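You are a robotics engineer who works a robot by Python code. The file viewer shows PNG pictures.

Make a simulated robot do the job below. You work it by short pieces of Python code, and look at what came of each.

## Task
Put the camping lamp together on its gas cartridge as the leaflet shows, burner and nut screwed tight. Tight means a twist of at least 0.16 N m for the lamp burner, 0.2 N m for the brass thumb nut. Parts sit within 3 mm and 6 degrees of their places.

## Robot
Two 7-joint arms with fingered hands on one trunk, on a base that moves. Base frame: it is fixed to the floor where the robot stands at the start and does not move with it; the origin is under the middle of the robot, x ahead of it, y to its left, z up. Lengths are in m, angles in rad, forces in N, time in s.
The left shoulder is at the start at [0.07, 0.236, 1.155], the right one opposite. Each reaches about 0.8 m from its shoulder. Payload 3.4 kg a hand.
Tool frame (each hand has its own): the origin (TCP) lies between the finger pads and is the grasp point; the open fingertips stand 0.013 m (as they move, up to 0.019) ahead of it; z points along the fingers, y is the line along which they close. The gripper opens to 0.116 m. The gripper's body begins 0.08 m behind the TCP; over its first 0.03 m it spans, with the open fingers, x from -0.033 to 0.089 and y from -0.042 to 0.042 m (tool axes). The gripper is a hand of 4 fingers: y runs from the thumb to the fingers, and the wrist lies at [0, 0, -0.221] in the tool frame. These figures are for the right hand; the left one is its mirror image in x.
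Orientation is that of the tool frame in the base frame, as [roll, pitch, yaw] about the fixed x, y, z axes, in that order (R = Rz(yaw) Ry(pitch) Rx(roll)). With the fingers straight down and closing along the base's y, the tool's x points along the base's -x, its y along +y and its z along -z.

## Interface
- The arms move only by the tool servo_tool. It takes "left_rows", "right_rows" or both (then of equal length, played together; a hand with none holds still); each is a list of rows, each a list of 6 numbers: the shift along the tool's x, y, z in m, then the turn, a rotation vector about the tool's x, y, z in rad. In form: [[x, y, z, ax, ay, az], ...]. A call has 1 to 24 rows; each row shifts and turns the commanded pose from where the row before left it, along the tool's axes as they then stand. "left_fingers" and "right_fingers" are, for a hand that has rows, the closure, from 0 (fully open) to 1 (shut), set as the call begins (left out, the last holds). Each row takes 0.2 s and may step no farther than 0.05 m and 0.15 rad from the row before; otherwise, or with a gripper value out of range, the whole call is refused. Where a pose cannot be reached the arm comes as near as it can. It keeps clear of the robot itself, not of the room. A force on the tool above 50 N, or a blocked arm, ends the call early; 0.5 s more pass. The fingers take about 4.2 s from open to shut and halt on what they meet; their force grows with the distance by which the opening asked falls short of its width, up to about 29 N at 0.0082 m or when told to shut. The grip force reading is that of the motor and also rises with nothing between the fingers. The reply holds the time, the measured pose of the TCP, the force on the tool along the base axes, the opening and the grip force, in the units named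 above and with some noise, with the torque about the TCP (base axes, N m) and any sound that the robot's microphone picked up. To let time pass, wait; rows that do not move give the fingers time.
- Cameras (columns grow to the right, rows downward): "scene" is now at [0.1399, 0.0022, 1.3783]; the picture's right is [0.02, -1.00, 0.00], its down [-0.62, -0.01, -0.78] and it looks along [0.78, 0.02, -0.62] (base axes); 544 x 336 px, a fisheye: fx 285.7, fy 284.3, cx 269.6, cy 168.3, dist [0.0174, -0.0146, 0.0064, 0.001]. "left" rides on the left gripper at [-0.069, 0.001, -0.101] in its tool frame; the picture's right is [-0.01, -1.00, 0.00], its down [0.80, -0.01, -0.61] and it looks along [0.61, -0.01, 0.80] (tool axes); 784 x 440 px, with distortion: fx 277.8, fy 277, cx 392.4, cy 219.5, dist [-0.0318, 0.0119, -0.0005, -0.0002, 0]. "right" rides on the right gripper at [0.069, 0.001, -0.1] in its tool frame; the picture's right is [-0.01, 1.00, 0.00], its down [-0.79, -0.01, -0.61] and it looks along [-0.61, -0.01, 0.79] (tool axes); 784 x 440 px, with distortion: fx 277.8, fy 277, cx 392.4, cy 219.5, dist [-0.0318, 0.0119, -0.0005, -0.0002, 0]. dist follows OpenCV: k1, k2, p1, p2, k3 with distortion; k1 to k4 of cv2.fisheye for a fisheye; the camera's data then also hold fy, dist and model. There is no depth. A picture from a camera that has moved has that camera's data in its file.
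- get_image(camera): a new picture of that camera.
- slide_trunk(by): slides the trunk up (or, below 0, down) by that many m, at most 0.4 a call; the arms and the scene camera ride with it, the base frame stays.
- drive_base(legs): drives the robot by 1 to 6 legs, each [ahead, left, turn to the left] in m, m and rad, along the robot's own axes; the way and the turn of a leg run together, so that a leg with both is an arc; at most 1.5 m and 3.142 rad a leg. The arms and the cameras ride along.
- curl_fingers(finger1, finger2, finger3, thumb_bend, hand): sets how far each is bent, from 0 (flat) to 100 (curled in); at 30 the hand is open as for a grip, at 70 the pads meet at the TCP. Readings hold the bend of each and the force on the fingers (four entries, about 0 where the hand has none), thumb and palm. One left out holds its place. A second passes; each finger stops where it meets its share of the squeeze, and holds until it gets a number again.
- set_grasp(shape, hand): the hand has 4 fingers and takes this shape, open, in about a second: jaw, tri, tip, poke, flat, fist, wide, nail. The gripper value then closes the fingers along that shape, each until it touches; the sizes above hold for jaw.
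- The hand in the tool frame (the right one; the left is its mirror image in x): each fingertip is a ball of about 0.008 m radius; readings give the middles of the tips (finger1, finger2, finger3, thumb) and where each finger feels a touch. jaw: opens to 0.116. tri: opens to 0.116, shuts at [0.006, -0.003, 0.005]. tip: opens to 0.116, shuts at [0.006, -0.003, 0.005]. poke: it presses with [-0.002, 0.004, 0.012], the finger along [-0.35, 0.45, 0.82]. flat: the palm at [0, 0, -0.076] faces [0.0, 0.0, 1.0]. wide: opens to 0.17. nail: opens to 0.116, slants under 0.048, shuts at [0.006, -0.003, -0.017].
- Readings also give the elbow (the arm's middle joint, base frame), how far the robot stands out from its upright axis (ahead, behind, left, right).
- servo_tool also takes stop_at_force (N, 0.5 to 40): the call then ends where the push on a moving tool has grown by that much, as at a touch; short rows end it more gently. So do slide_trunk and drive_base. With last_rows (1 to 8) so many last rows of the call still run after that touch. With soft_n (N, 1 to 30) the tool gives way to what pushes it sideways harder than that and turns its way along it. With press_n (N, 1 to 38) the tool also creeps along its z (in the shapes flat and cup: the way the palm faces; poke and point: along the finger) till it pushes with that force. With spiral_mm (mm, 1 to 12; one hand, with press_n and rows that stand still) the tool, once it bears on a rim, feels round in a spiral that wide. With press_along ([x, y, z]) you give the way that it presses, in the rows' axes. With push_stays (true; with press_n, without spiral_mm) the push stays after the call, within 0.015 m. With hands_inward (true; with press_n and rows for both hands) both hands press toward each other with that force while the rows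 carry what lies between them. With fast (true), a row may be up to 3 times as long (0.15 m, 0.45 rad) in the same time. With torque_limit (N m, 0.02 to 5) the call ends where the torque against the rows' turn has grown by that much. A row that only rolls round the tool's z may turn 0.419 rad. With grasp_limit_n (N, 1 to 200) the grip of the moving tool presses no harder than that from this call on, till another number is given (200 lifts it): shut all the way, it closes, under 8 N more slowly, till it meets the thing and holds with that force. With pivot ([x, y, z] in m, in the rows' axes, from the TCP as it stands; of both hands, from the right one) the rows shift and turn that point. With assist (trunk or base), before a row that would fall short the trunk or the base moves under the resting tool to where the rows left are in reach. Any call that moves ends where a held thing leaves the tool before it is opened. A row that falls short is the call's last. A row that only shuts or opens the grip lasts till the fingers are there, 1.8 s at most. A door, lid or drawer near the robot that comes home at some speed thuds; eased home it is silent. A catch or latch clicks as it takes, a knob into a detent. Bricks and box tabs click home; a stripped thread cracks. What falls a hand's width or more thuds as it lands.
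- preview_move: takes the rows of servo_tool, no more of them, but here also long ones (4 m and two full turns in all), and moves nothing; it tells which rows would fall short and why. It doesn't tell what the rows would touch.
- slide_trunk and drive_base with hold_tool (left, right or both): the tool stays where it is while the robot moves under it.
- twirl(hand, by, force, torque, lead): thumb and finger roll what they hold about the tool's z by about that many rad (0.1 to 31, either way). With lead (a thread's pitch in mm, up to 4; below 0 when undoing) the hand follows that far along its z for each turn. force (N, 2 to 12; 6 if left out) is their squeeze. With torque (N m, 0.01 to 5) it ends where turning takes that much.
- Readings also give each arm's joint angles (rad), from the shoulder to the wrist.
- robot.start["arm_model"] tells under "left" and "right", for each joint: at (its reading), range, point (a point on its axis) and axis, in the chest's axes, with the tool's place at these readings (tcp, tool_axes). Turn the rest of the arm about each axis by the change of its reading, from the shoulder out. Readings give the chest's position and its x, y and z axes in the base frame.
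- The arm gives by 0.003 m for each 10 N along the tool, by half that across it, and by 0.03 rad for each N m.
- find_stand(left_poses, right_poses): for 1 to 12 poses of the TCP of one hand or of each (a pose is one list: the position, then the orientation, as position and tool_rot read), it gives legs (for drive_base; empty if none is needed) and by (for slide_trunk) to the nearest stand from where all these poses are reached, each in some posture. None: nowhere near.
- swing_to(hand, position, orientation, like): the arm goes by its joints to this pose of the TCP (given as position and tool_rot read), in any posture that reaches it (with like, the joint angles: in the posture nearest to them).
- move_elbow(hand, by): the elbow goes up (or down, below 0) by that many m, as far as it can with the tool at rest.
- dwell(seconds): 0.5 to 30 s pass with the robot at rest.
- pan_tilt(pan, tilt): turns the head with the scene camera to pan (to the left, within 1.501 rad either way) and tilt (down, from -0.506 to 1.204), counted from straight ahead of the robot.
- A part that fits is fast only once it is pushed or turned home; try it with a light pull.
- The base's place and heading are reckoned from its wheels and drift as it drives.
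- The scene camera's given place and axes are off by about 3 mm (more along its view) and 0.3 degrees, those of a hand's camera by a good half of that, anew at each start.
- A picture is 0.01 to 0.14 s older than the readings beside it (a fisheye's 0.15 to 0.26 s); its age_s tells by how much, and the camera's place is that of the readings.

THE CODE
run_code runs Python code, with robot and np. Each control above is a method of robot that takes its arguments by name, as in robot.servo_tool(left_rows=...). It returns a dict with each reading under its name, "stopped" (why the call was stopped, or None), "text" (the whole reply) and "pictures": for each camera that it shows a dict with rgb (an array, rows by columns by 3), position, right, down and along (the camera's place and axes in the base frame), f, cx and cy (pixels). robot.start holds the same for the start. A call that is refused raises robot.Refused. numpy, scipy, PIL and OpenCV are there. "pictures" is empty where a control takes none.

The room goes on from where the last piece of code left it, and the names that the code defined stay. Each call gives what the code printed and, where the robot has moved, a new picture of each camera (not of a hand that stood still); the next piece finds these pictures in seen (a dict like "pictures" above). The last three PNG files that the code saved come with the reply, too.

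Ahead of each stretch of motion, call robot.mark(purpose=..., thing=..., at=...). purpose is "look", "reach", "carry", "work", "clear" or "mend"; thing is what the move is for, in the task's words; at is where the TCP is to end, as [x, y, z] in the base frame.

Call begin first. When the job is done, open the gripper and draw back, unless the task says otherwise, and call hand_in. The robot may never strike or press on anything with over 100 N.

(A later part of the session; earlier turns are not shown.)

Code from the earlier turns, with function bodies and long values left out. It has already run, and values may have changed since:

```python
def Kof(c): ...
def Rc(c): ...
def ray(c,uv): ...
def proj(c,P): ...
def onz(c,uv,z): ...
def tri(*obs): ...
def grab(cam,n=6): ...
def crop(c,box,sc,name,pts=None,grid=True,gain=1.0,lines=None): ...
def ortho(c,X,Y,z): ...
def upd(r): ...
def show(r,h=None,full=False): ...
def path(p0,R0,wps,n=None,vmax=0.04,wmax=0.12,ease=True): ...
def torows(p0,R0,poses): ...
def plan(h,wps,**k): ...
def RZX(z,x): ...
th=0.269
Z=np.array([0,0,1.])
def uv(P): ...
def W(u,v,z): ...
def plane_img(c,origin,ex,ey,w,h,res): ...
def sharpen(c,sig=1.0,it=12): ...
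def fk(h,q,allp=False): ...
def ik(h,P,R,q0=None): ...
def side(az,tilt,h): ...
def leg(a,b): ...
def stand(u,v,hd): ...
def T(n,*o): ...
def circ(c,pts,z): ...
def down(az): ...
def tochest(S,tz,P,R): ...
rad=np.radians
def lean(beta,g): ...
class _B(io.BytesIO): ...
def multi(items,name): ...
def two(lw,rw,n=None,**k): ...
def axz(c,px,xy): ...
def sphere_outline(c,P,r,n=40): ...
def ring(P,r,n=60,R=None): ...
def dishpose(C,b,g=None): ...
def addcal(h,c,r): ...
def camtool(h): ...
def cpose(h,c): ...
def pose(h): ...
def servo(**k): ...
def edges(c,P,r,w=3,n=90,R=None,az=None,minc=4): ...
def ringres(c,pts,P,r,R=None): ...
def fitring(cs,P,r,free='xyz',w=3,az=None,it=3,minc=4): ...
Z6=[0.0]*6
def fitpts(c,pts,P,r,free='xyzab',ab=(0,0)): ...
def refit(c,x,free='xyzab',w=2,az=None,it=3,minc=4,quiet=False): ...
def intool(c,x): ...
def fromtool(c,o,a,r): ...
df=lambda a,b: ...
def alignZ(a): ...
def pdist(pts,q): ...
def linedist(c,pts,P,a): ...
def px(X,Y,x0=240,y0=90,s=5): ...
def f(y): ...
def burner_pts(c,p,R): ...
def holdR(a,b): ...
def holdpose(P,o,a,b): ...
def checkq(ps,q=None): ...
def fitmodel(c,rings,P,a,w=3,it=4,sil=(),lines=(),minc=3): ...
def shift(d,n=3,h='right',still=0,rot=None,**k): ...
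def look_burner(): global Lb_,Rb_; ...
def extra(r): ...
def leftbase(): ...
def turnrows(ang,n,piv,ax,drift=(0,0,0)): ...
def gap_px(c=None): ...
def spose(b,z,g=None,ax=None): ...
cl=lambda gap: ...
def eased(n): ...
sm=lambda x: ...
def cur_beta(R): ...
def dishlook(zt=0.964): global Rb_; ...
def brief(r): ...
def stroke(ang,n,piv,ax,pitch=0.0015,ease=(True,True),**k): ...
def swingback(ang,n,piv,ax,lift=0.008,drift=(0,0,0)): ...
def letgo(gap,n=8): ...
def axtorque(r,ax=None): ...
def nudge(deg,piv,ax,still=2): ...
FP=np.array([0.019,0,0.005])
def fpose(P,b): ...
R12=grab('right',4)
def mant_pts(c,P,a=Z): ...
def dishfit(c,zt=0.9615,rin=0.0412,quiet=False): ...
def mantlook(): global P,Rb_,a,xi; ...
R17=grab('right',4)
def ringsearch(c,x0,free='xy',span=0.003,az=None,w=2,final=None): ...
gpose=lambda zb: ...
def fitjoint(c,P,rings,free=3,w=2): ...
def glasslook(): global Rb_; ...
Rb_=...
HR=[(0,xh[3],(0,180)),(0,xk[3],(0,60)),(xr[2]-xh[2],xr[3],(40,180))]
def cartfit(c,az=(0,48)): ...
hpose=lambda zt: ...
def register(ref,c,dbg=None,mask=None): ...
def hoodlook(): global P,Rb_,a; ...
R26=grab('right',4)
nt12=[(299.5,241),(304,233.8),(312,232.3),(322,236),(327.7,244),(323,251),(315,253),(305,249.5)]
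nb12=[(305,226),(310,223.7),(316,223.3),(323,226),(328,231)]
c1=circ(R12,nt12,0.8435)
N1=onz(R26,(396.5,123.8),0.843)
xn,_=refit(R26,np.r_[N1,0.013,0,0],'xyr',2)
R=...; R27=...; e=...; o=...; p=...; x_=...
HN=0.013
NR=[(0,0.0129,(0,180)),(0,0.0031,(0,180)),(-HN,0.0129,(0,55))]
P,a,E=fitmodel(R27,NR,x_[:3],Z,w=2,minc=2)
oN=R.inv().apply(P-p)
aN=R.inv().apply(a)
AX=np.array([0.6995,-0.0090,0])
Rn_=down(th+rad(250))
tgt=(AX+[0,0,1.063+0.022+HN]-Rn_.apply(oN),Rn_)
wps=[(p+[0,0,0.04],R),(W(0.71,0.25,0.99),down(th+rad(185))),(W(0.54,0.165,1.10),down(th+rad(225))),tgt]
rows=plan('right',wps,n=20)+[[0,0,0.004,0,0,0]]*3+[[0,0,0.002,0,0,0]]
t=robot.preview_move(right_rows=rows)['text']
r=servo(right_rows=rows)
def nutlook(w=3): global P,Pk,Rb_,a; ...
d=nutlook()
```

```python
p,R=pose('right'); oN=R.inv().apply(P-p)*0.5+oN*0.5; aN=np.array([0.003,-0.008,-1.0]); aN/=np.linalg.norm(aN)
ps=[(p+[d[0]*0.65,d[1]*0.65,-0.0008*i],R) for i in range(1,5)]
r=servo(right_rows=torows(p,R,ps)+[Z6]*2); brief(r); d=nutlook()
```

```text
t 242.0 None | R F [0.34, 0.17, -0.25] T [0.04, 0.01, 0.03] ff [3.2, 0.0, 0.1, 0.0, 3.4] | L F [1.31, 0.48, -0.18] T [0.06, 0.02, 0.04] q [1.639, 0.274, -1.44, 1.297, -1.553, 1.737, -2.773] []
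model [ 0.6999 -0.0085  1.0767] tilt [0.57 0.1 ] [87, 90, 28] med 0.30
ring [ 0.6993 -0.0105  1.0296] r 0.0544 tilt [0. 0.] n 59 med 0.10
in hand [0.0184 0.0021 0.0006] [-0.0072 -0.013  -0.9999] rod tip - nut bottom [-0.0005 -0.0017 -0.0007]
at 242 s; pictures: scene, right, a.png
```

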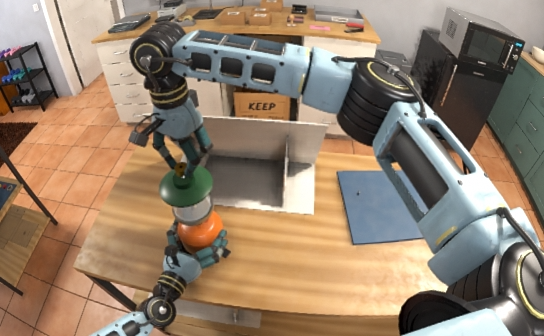

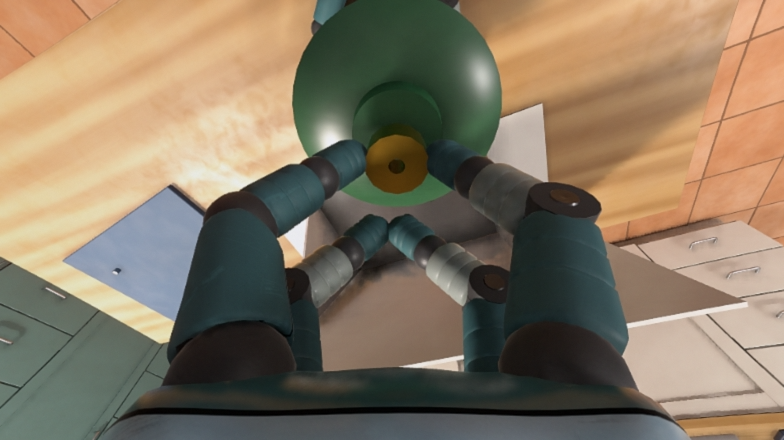

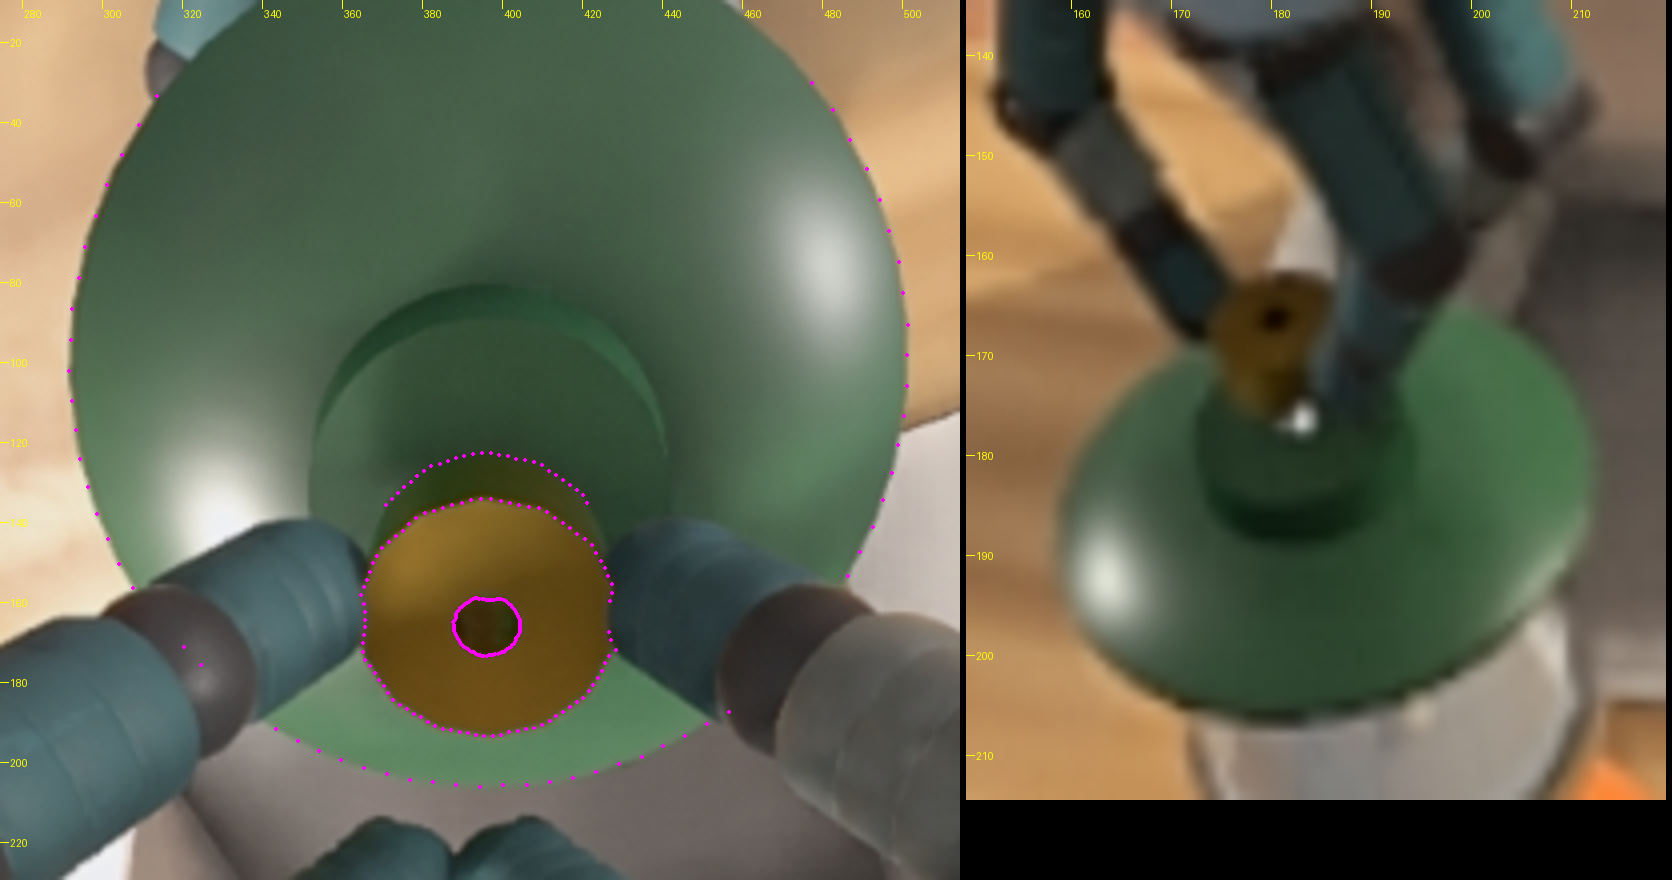

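```python
r=shift([d[0]*0.6,d[1]*0.65,0],1,still=3); brief(r); d=nutlook()
```

```text
t 242.9 None | R F [-0.17, -0.36, -0.38] T [-0.01, 0.06, 0.01] ff [3.3, 0.0, 0.1, 0.1, 3.3] | L F [1.14, 0.43, -0.05] T [0.05, -0.01, 0.0] q [1.639, 0.272, -1.44, 1.297, -1.553, 1.737, -2.772] []
model [ 0.7002 -0.0096  1.0777] tilt [0.46 0.06] [87, 90, 28] med 0.30
ring [ 0.6999 -0.0105  1.0308] r 0.0544 tilt [0. 0.] n 57 med 0.11
in hand [0.0184 0.0021 0.0006] [-0.0082 -0.012  -0.9999] rod tip - nut bottom [-0.0002 -0.0006 -0.0005]
at 243 s; pictures: scene, a.png
```

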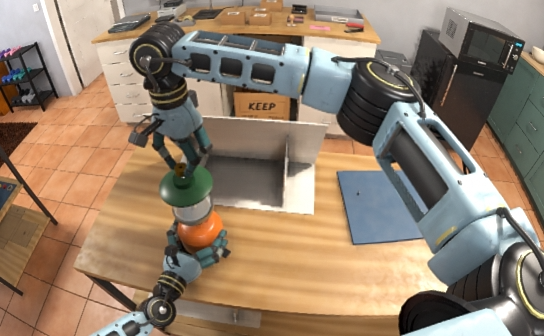

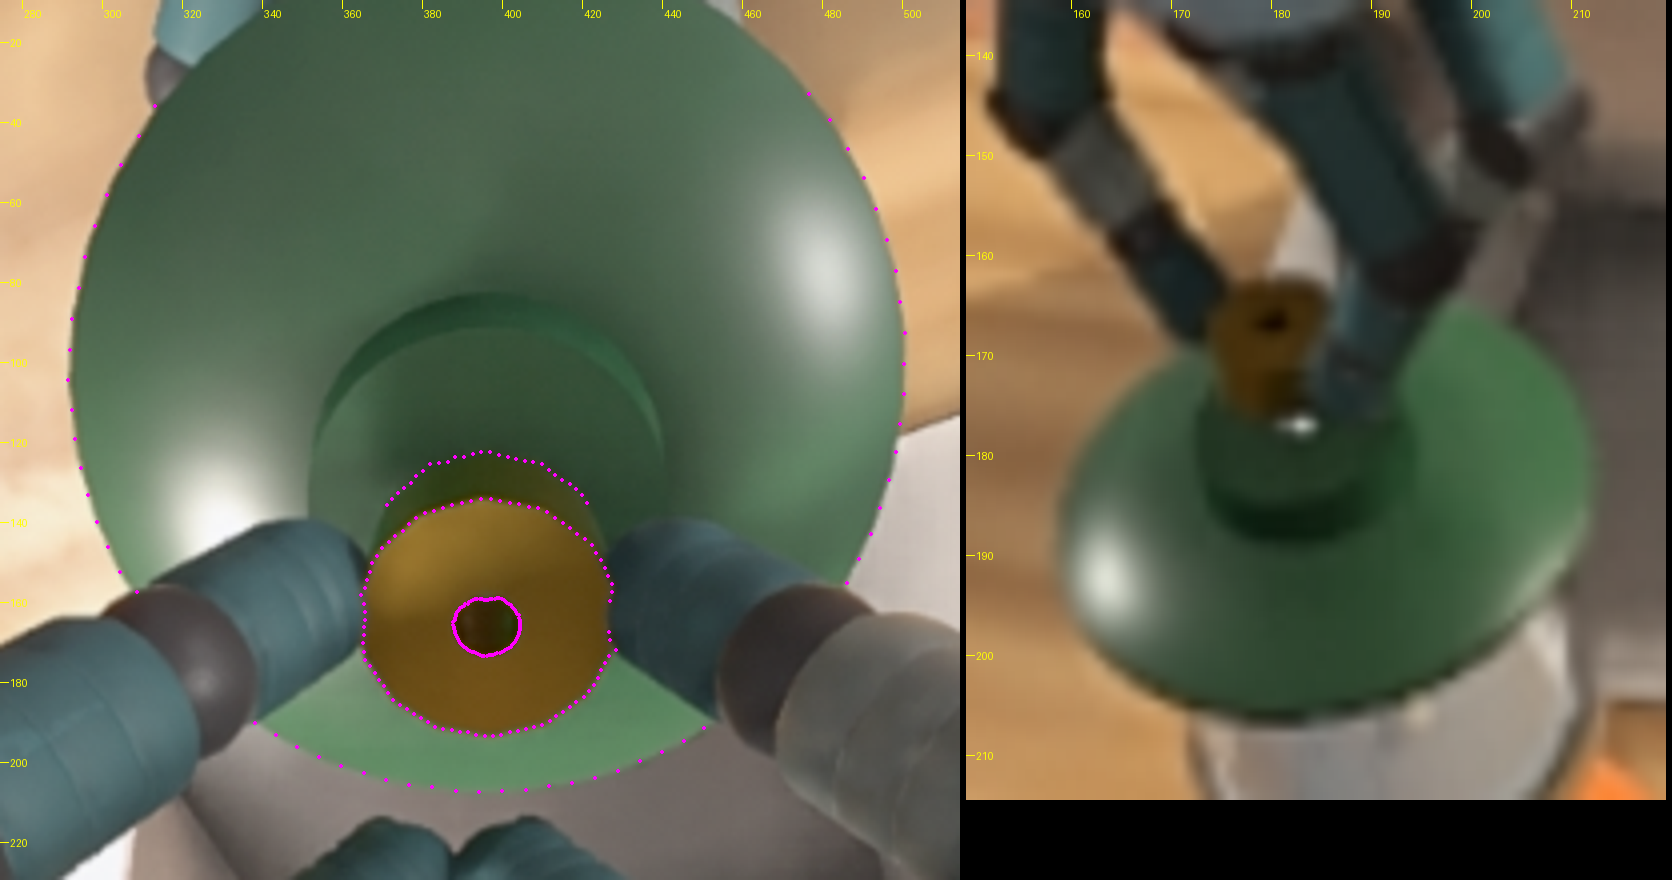

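```python
p,R=pose('right'); ps=[(p+[-0.0001,-0.0005,-0.0006*i],R) for i in range(1,19)]
r=servo(right_rows=torows(p,R,ps),stop_at_force=2.2); brief(r); d=nutlook()
```

```text
t 246.6 stopped in row 16 (right hand): the force on the tool changed by as much as was asked; the commanded pose now lies on the row's line, as far along as the tool got | R F [-0.9, -0.3, -0.8] T [-0.01, 0.0, -0.03] ff [3.3, 0.1, 0.0, 0.0, 2.9] | L F [1.8, 0.5, 0.2] T [0.05, 0.04, 0.03] q [1.625, 0.274, -1.447, 1.306, -1.562, 1.723, -2.766] []
model [ 0.6983 -0.0096  1.0683] tilt [ 0.23 -0.  ] [86, 90, 28] med 0.30
ring [ 0.6987 -0.0096  1.0304] r 0.0544 tilt [0. 0.] n 59 med 0.11
in hand [0.0185 0.0025 0.0007] [-0.0053 -0.0077 -1.    ] rod tip - nut bottom [0.0005 0.0003 0.0085]
at 247 s; pictures: scene, right, a.png
```

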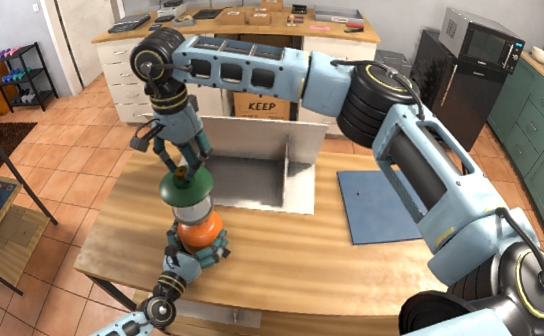

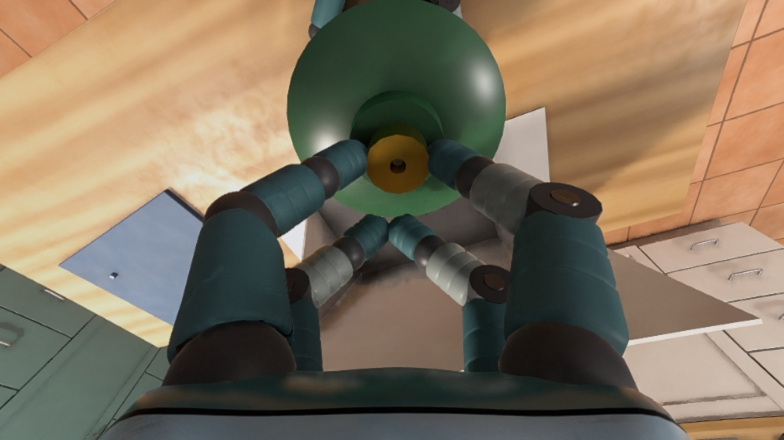

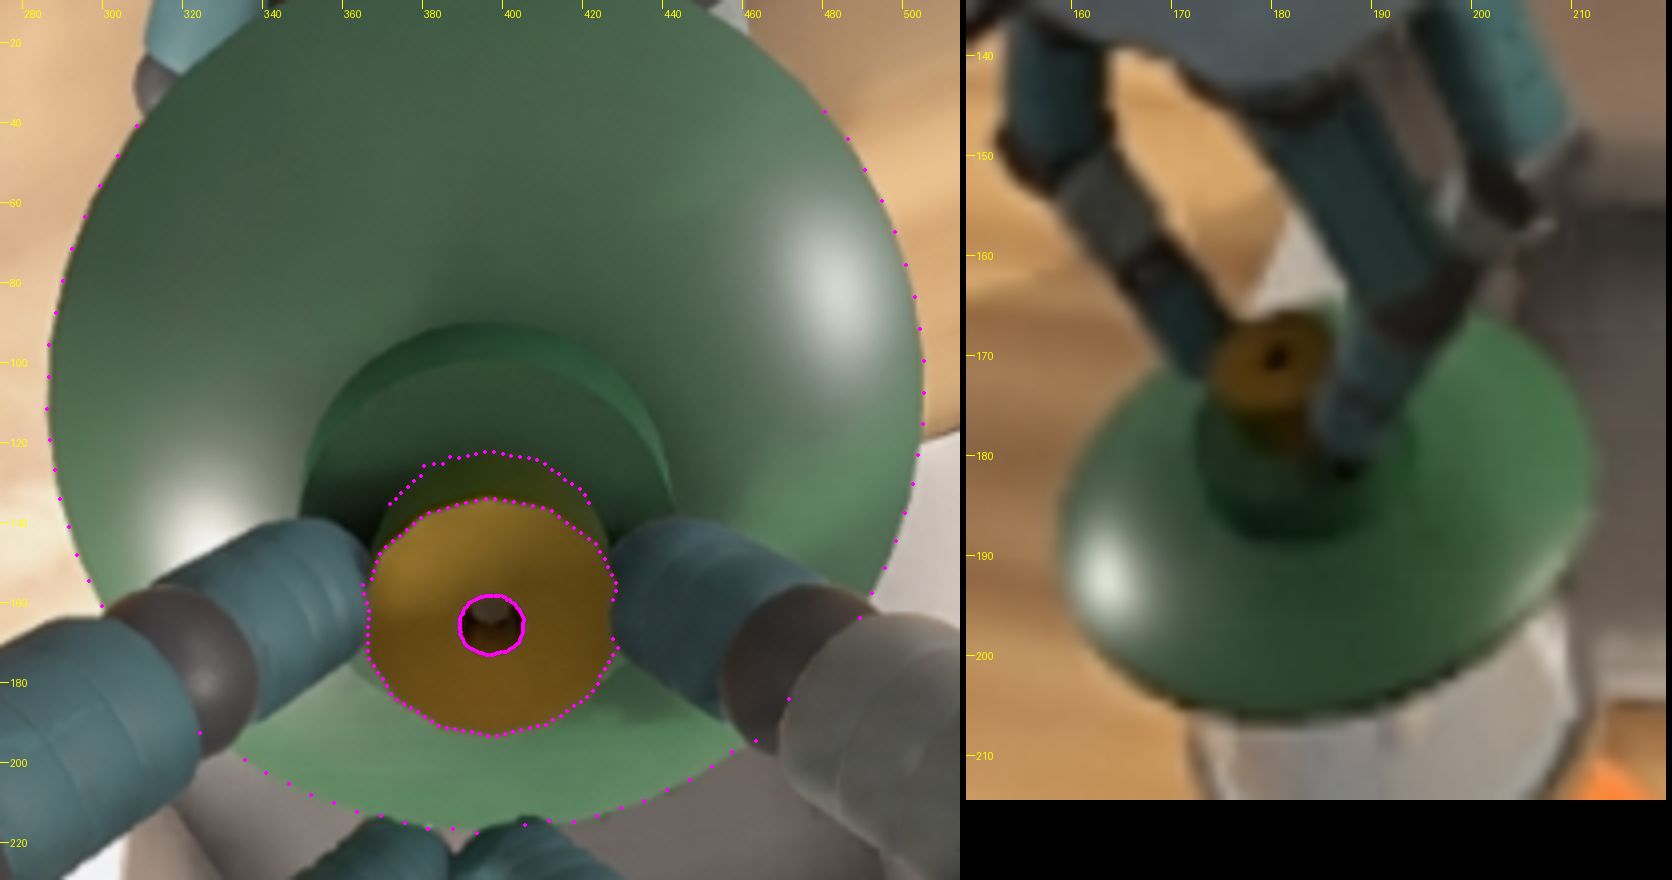

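```python
robot.mark(purpose="work",thing="brass thumb nut",at=[0.69,0.007,1.066])
def rollrows(ang,n):
    w=np.ones(n); w[0]=w[-1]=0.5; w*=ang/w.sum(); return [[0,0,0,0,0,float(x)] for x in w]
pivN=[0.0187,0.0012,0.005]
r=servo(right_rows=rollrows(5.6,20),pivot=pivN,press_n=2,torque_limit=0.2,grasp_limit_n=10); brief(r); print(axtorque(r),r['right_grip_force'],r['right_fingertips']); d=nutlook()
```

```text
Traceback (most recent call last):
  File "code98", line 6, in <module>
    r=servo(right_rows=rollrows(5.6,20),pivot=pivN,press_n=2,torque_limit=0.2,grasp_limit_n=10); brief(r); print(axtorque(r),r['right_grip_force'],r['right_fingertips']); d=nutlook()
  File "code26", line 15, in servo
    r=upd(robot.servo_tool(**k))
          ~~~~~~~~~~~~~~~~^^^^^
Refused: row 2 steps farther than a row can; nothing moved
at 247 s; pictures: scene
```

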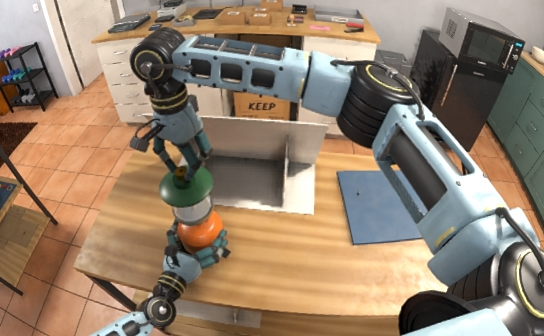

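```python
r=servo(right_rows=rollrows(2.8,20),pivot=pivN,press_n=2,torque_limit=0.2,grasp_limit_n=10); brief(r); print(axtorque(r),r['right_grip_force'],r['right_fingertips']); d=nutlook()
if r['stopped'] is None and min(r['right_finger forces'][0],r['right_finger forces'][4])>1 and np.hypot(*a[:2])<0.05:
    r=servo(right_rows=rollrows(2.8,20),pivot=pivN,press_n=2,torque_limit=0.2); brief(r); print(axtorque(r),r['right_grip_force'],r['right_fingertips']); d=nutlook()
```

```text
t 251.2 None | R F [-1.3, 3.0, 0.8] T [0.01, 0.01, 0.01] ff [9.2, 0.0, 0.0, 0.0, 8.9] | L F [1.5, -1.6, -0.2] T [0.21, 0.17, 0.02] q [1.627, 0.244, -1.452, 1.384, -1.55, 1.716, 0.141] []
[0.002, 0.02] 10.1 [[0.0183, 0.0186, 0.0043], [-0.0194, 0.0027, 0.0025], [-0.0196, -0.0082, 0.0036], [0.0188, -0.0171, 0.0042]]
model [ 0.7022 -0.0114  1.0683] tilt [ 0.37 -0.99] [85, 90, 27] med 0.20
ring [ 0.7024 -0.011   1.0303] r 0.0544 tilt [0. 0.] n 56 med 0.22
in hand [ 0.0172  0.002  -0.0011] [-0.012   0.0063 -0.9999] rod tip - nut bottom [0.0002 0.0004 0.0084]
t 255.7 None | R F [1.5, -1.4, 0.8] T [-0.04, -0.04, 0.01] ff [9.7, 0.1, 0.0, 0.0, 9.0] | L F [0.2, 0.3, 0.3] T [0.03, 0.03, -0.02] q [1.635, 0.227, -1.47, 1.236, -1.55, 1.702, 2.805] []
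[-0.0, -0.019] 10.4 [[0.0188, 0.0167, 0.0042], [-0.0194, 0.0027, 0.0025], [-0.0196, -0.0082, 0.0036], [0.0171, -0.0172, 0.0035]]
model [ 0.6986 -0.0117  1.0642] tilt [ 4.96 -4.11] [44, 37, 23] med 0.81
ring [ 0.6988 -0.0101  1.03  ] r 0.0544 tilt [0. 0.] n 54 med 0.12
in hand [0.0181 0.0023 0.0021] [ 0.1097 -0.0323 -0.9934] rod tip - nut bottom [0.0013 0.0009 0.0121]
at 256 s; pictures: scene, right, a.png
```

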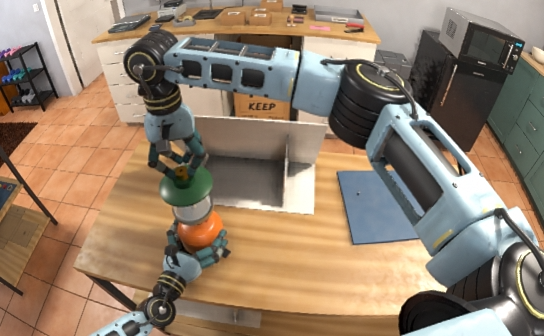

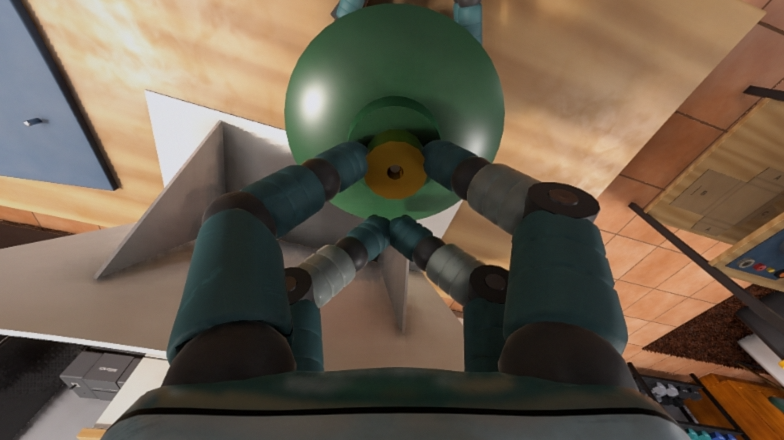

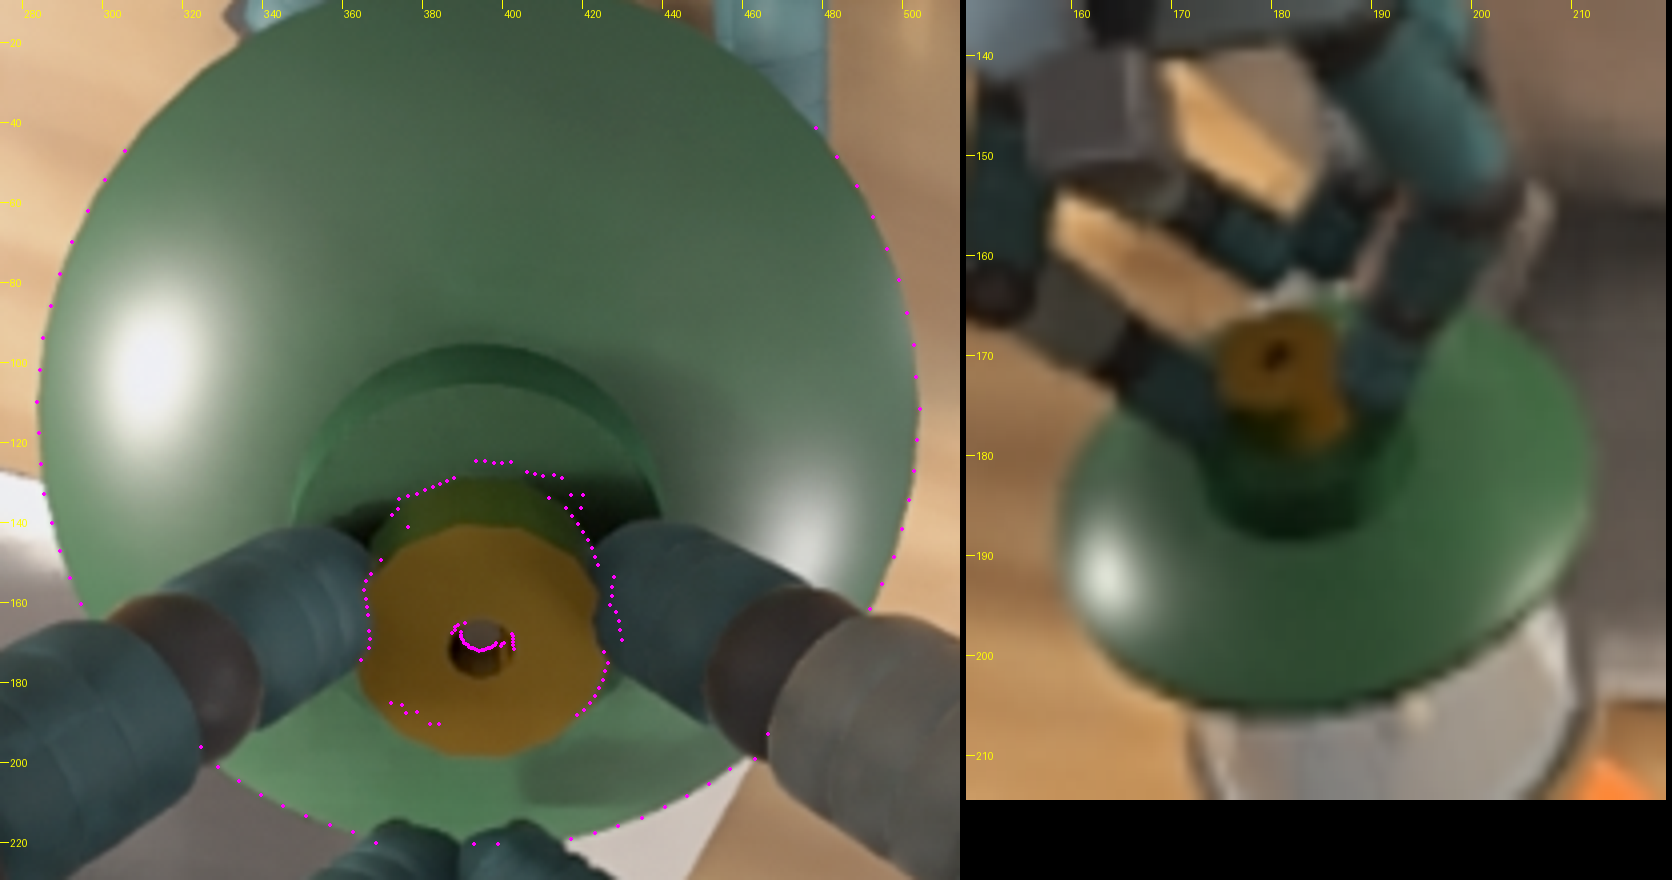

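```python
def nutlook2():
    global Rb_,Pn,Pk
    Rb_=grab('right',3); p,R=cpose('right',Rb_)
    xr_,er=ringsearch(Rb_,np.r_[AX[:2],1.0514+HR[2][0],HR[2][1],0,0],'xy',az=(40,180),final='xyz'); Pk=xr_[:3]-[0,0,HR[2][0]]; best=None
    for h in np.arange(0.012,0.0185,0.001):
        try:
            x,e=refit(Rb_,np.r_[Pk+[0,0,h],0.0129,0,0],'xyz',2,quiet=True,minc=3); n=(np.abs(ringres(Rb_,e,x[:3],x[3]))<0.6).sum()
            if best is None or n>best[0]: best=(n,x,e)
        except Exception: pass
    n,x,e=best; Pn=x[:3]; o=R.inv().apply(Pn-p)
    print('nut over hood',(Pn-Pk).round(4),'by ray %.4f'%(axz(Rb_,proj(Rb_,Pn),Pk)[2]-Pk[2]),n,'in hand',o,'beta %.1f'%cur_beta(R))
    crop(Rb_,(335,85,455,215),8,'a.png',gain=1.6,pts=e); return o
o=nutlook2()
r=letgo(0.040,6); assert max(r['right_finger forces'])<0.5
o=nutlook2()
p,R=pose('right'); pv=np.array([0.0187,0.0012,0.005]); dr=Pn-(p+R.apply(pv)); dr[2]=Pn[2]-0.004-(p+R.apply(pv))[2]; print(dr)
rows=swingback(5.6,18,pv,np.array([0,0,1.]),lift=0.004,drift=dr*[0.6,0.6,1])
t=robot.preview_move(right_rows=rows)['text']; assert t.startswith('every'),t
r=servo(right_rows=rows+[Z6],fast=True); brief(r); o=nutlook2()
```

```text
ring [ 0.6988 -0.0101  1.03  ] r 0.0544 tilt [0. 0.] n 55 med 0.11
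nut over hood [-0.0006  0.0003  0.0152] by ray 0.0163 74 in hand [ 0.0163  0.0015 -0.0003] beta -70.5
open 257.9 0.0401 [0.0, 0.1, 0.0, 0.0, 0.0, 0.0] [0.29, -0.37, 0.34] [0.0, 0.0, -0.02]
ring [ 0.6989 -0.0117  1.0288] r 0.0544 tilt [0. 0.] n 61 med 0.10
nut over hood [-0.0004  0.0001  0.0156] by ray 0.0162 86 in hand [ 0.018   0.0019 -0.0011] beta -70.5
[-0.001   0.0002  0.0021]
t 262.1 None | R F [0.4, -0.1, 0.1] T [-0.03, 0.02, 0.03] ff [0.0, 0.1, 0.1, 0.1, 0.0] | L F [0.5, -0.3, 0.1] T [0.03, 0.03, -0.01] q [1.618, 0.274, -1.435, 1.309, -1.569, 1.726, -2.766] []
ring [ 0.6979 -0.01    1.0291] r 0.0544 tilt [0. 0.] n 59 med 0.10
nut over hood [-0.0004 -0.0001  0.0156] by ray 0.0154 86 in hand [0.0173 0.003  0.0021] beta -109.8
at 262 s; pictures: scene, right, a.png
```

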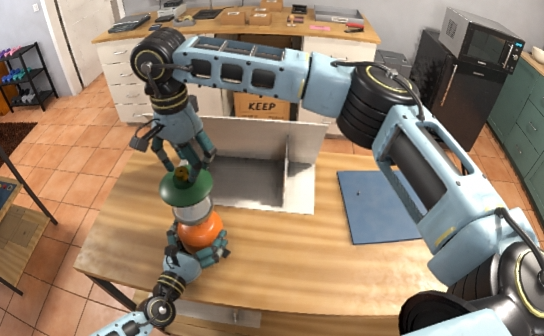

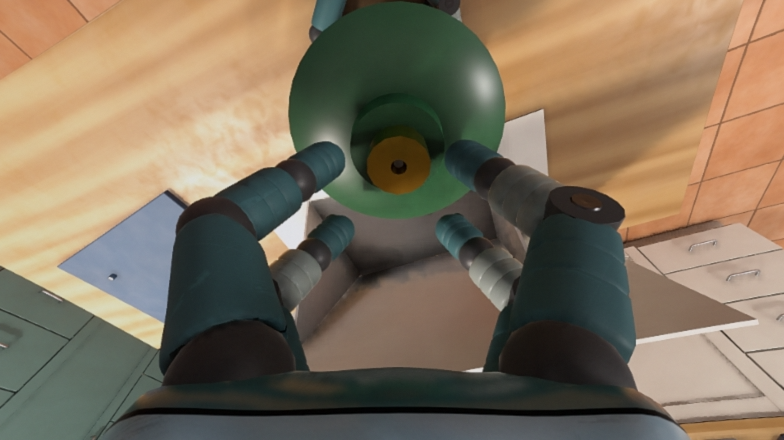

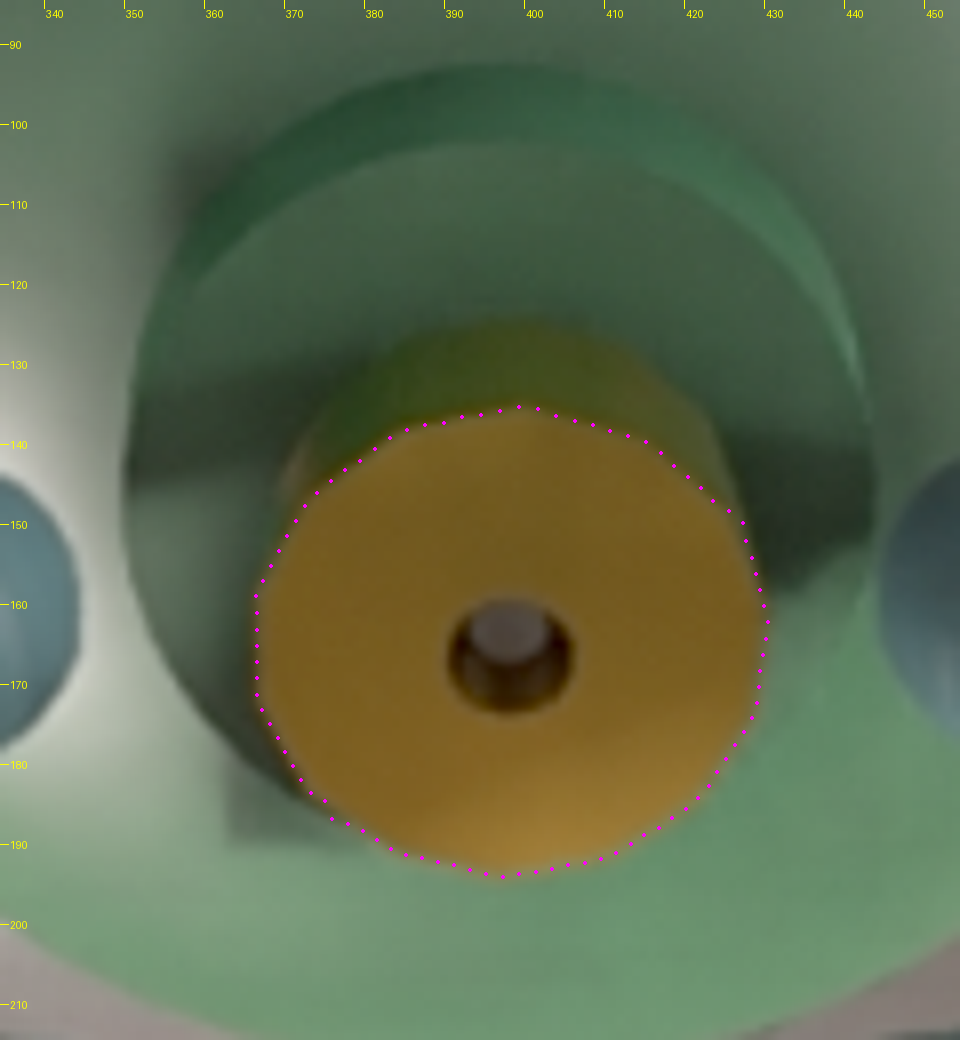

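```python
def nutgrip(o,lim=10,zt=0.0006):
    dd=(o-np.array([0.0187,0.0016,zt]))*0.7
    r=servo(right_rows=[[float(v) for v in dd]+[0,0,0]]+[Z6]*6,right_fingers=cl(0.008),grasp_limit_n=lim); brief(r); print(r['right_grip_force']); return nutlook2()
def nutturn(ang,n,lim=0.2,pitch=0.0011):
    rows=[[0,0,pitch*x[5]/(2*np.pi),0,0,x[5]] for x in rollrows(ang,n)]
    r=servo(right_rows=rows,pivot=pivN,torque_limit=lim); brief(r); print('torque',axtorque(r),r['right_grip_force']); extra(r); return r,nutlook2()
pivN=[0.0183,0.0010,0.005]
o=nutgrip(o); assert abs(o[0]-0.0187)<0.0025
r,o=nutturn(2.8,20)
if r['stopped'] is None and abs(o[0]-0.0187)<0.004: r,o=nutturn(2.8,20)
```

```text
t 263.6 None | R F [0.49, -1.61, 0.62] T [-0.02, 0.03, 0.05] ff [8.9, 0.0, 0.0, 0.1, 9.6] | L F [0.21, 0.19, 0.02] T [0.06, 0.04, -0.03] q [1.616, 0.272, -1.436, 1.3, -1.573, 1.723, -2.773] []
9.8
ring [ 0.6986 -0.0098  1.03  ] r 0.0544 tilt [0. 0.] n 56 med 0.10
nut over hood [-0.0004  0.0001  0.0152] by ray 0.0153 72 in hand [0.0182 0.0017 0.0011] beta -109.9
t 268.1 None | R F [1.7, 3.1, 1.5] T [0.06, 0.03, 0.0] ff [10.3, 0.0, 0.1, 0.1, 8.2] | L F [-0.8, -2.6, -1.0] T [0.08, 0.03, -0.03] q [1.614, 0.241, -1.436, 1.37, -1.56, 1.724, 0.127] []
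torque [0.037, -0.039] 9.7
[]
ring [ 0.7006 -0.0086  1.03  ] r 0.0544 tilt [0. 0.] n 57 med 0.18
nut over hood [-0.0004  0.0001  0.015 ] by ray 0.0146 75 in hand [0.0183 0.0025 0.0003] beta 89.9
t 272.7 None | R F [0.7, 0.0, 0.5] T [-0.02, 0.0, 0.01] ff [9.2, 0.1, 0.0, 0.0, 9.5] | L F [0.8, -0.3, 0.0] T [0.02, 0.04, 0.02] q [1.621, 0.22, -1.447, 1.227, -1.571, 1.717, 2.805] []
torque [-0.0, 0.022] 9.9
[]
ring [ 0.6984 -0.0097  1.0302] r 0.0544 tilt [0. 0.] n 55 med 0.10
nut over hood [-0.0005  0.0003  0.0143] by ray 0.0153 69 in hand [0.018  0.0015 0.0008] beta -70.7
at 273 s; pictures: scene, right, a.png
```

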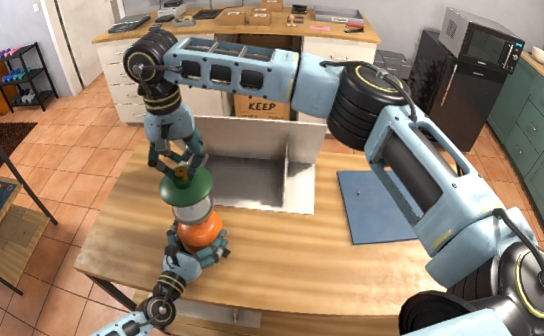

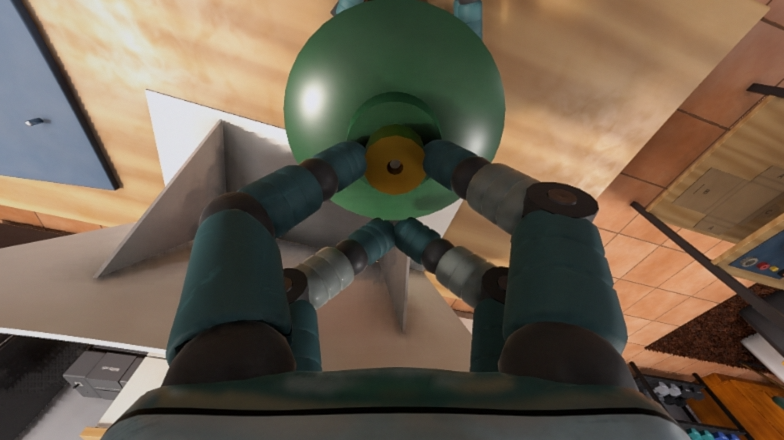

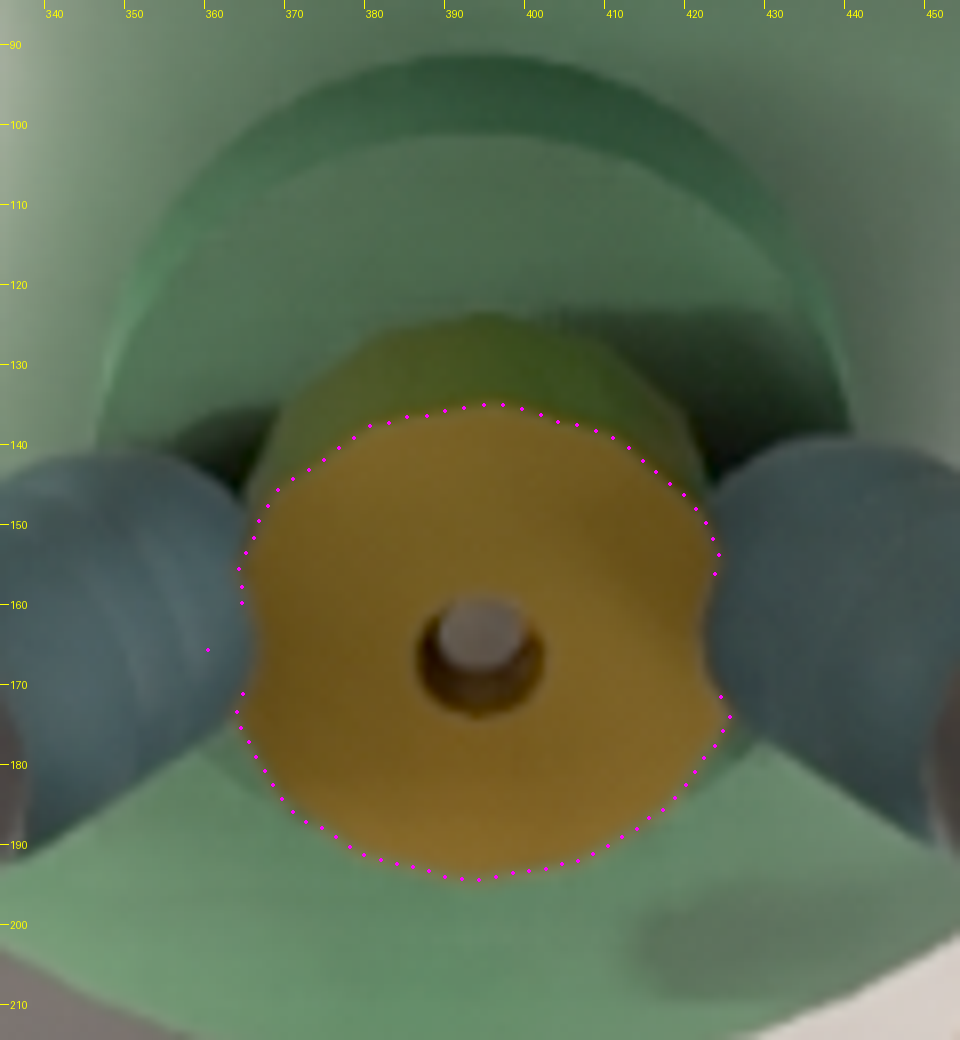

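```python
print(pose('right'))
```

```text
(array([0.6888, 0.0063, 1.0667]), Rotation.from_matrix(array([[ 0.5697, -0.8219,  0.0032],
                            [-0.8219, -0.5697,  0.0008],
                            [ 0.0012, -0.0031, -1.    ]])))
at 273 s; pictures: none, as the robot has not moved
```

```python
robot.mark(purpose="work",thing="brass thumb nut",at=[float(v) for v in pose('right')[0]])
r=letgo(0.040,6); assert max(r['right_finger forces'])<0.5
o=nutlook2(); p,R=pose('right'); pv=np.array([0.0187,0.0012,0.005]); dr=Pn-(p+R.apply(pv)); dr[2]=Pn[2]-0.004-(p+R.apply(pv))[2]
print(dr)
rows=swingback(5.6,18,pv,np.array([0,0,1.]),lift=0.004,drift=dr*[0.6,0.6,1])
print(robot.preview_move(right_rows=rows)['text'][:400])
```

```text
open 274.8 0.0401 [0.0, 0.1, 0.0, 0.0, 0.0, 0.0] [0.25, -0.53, 0.39] [0.04, -0.02, -0.02]
ring [ 0.6987 -0.0098  1.0302] r 0.0544 tilt [0. 0.] n 62 med 0.10
nut over hood [-0.0003  0.0001  0.0145] by ray 0.0150 90 in hand [0.0189 0.0011 0.0001] beta -70.6
[ 0.0002 -0.0001  0.0009]
every row is in reach
right fingertips at the last pose, as now bent (base frame): [[0.673, -0.007, 1.063], [0.675, 0.031, 1.063], [0.731, 0.026, 1.063], [0.729, -0.01, 1.063]]
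at 275 s; pictures: scene, right, a.png
```

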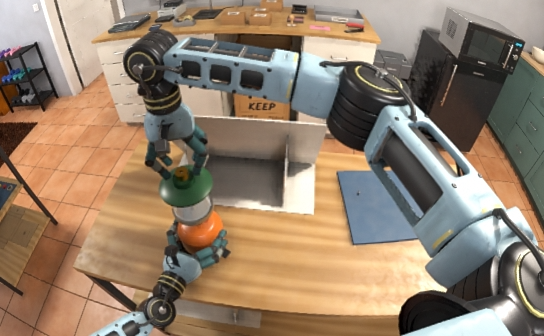

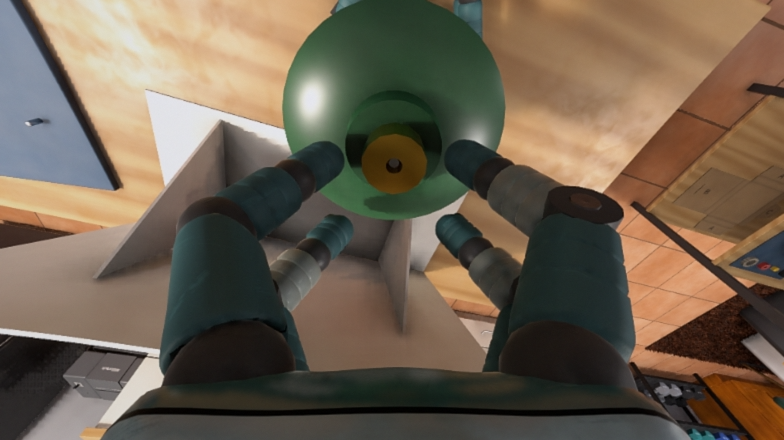

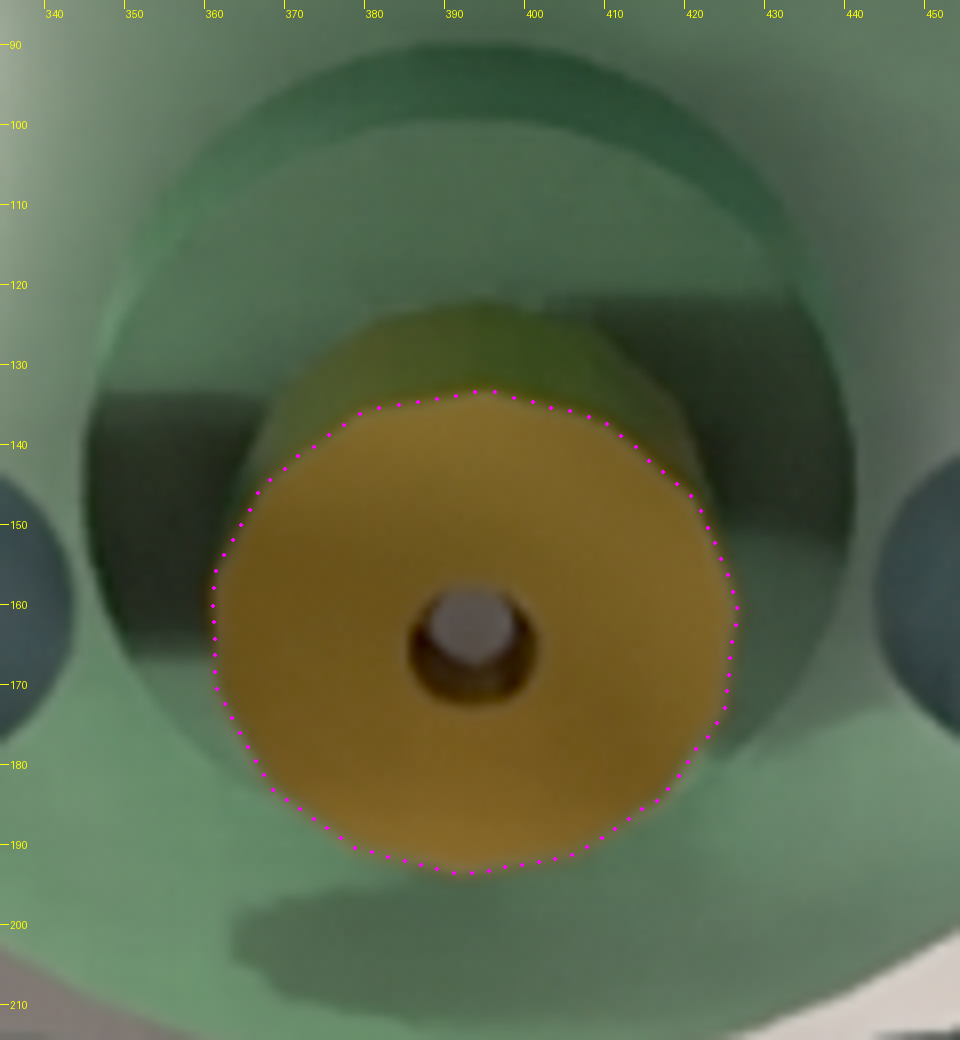

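```python
r=servo(right_rows=rows+[Z6],fast=True); brief(r); o=nutlook2()
```

```text
t 279.0 None | R F [-0.8, 0.8, -0.4] T [0.03, -0.01, 0.0] ff [0.0, 0.1, 0.1, 0.0, 0.0] | L F [0.3, 0.1, -0.2] T [0.07, 0.06, 0.03] q [1.614, 0.271, -1.435, 1.3, -1.576, 1.728, -2.775] []
ring [ 0.6981 -0.0112  1.0306] r 0.0544 tilt [0. 0.] n 61 med 0.10
nut over hood [-0.0004  0.0001  0.0146] by ray 0.0146 87 in hand [0.0188 0.0022 0.0015] beta -109.6
at 279 s; pictures: scene, right, a.png
```

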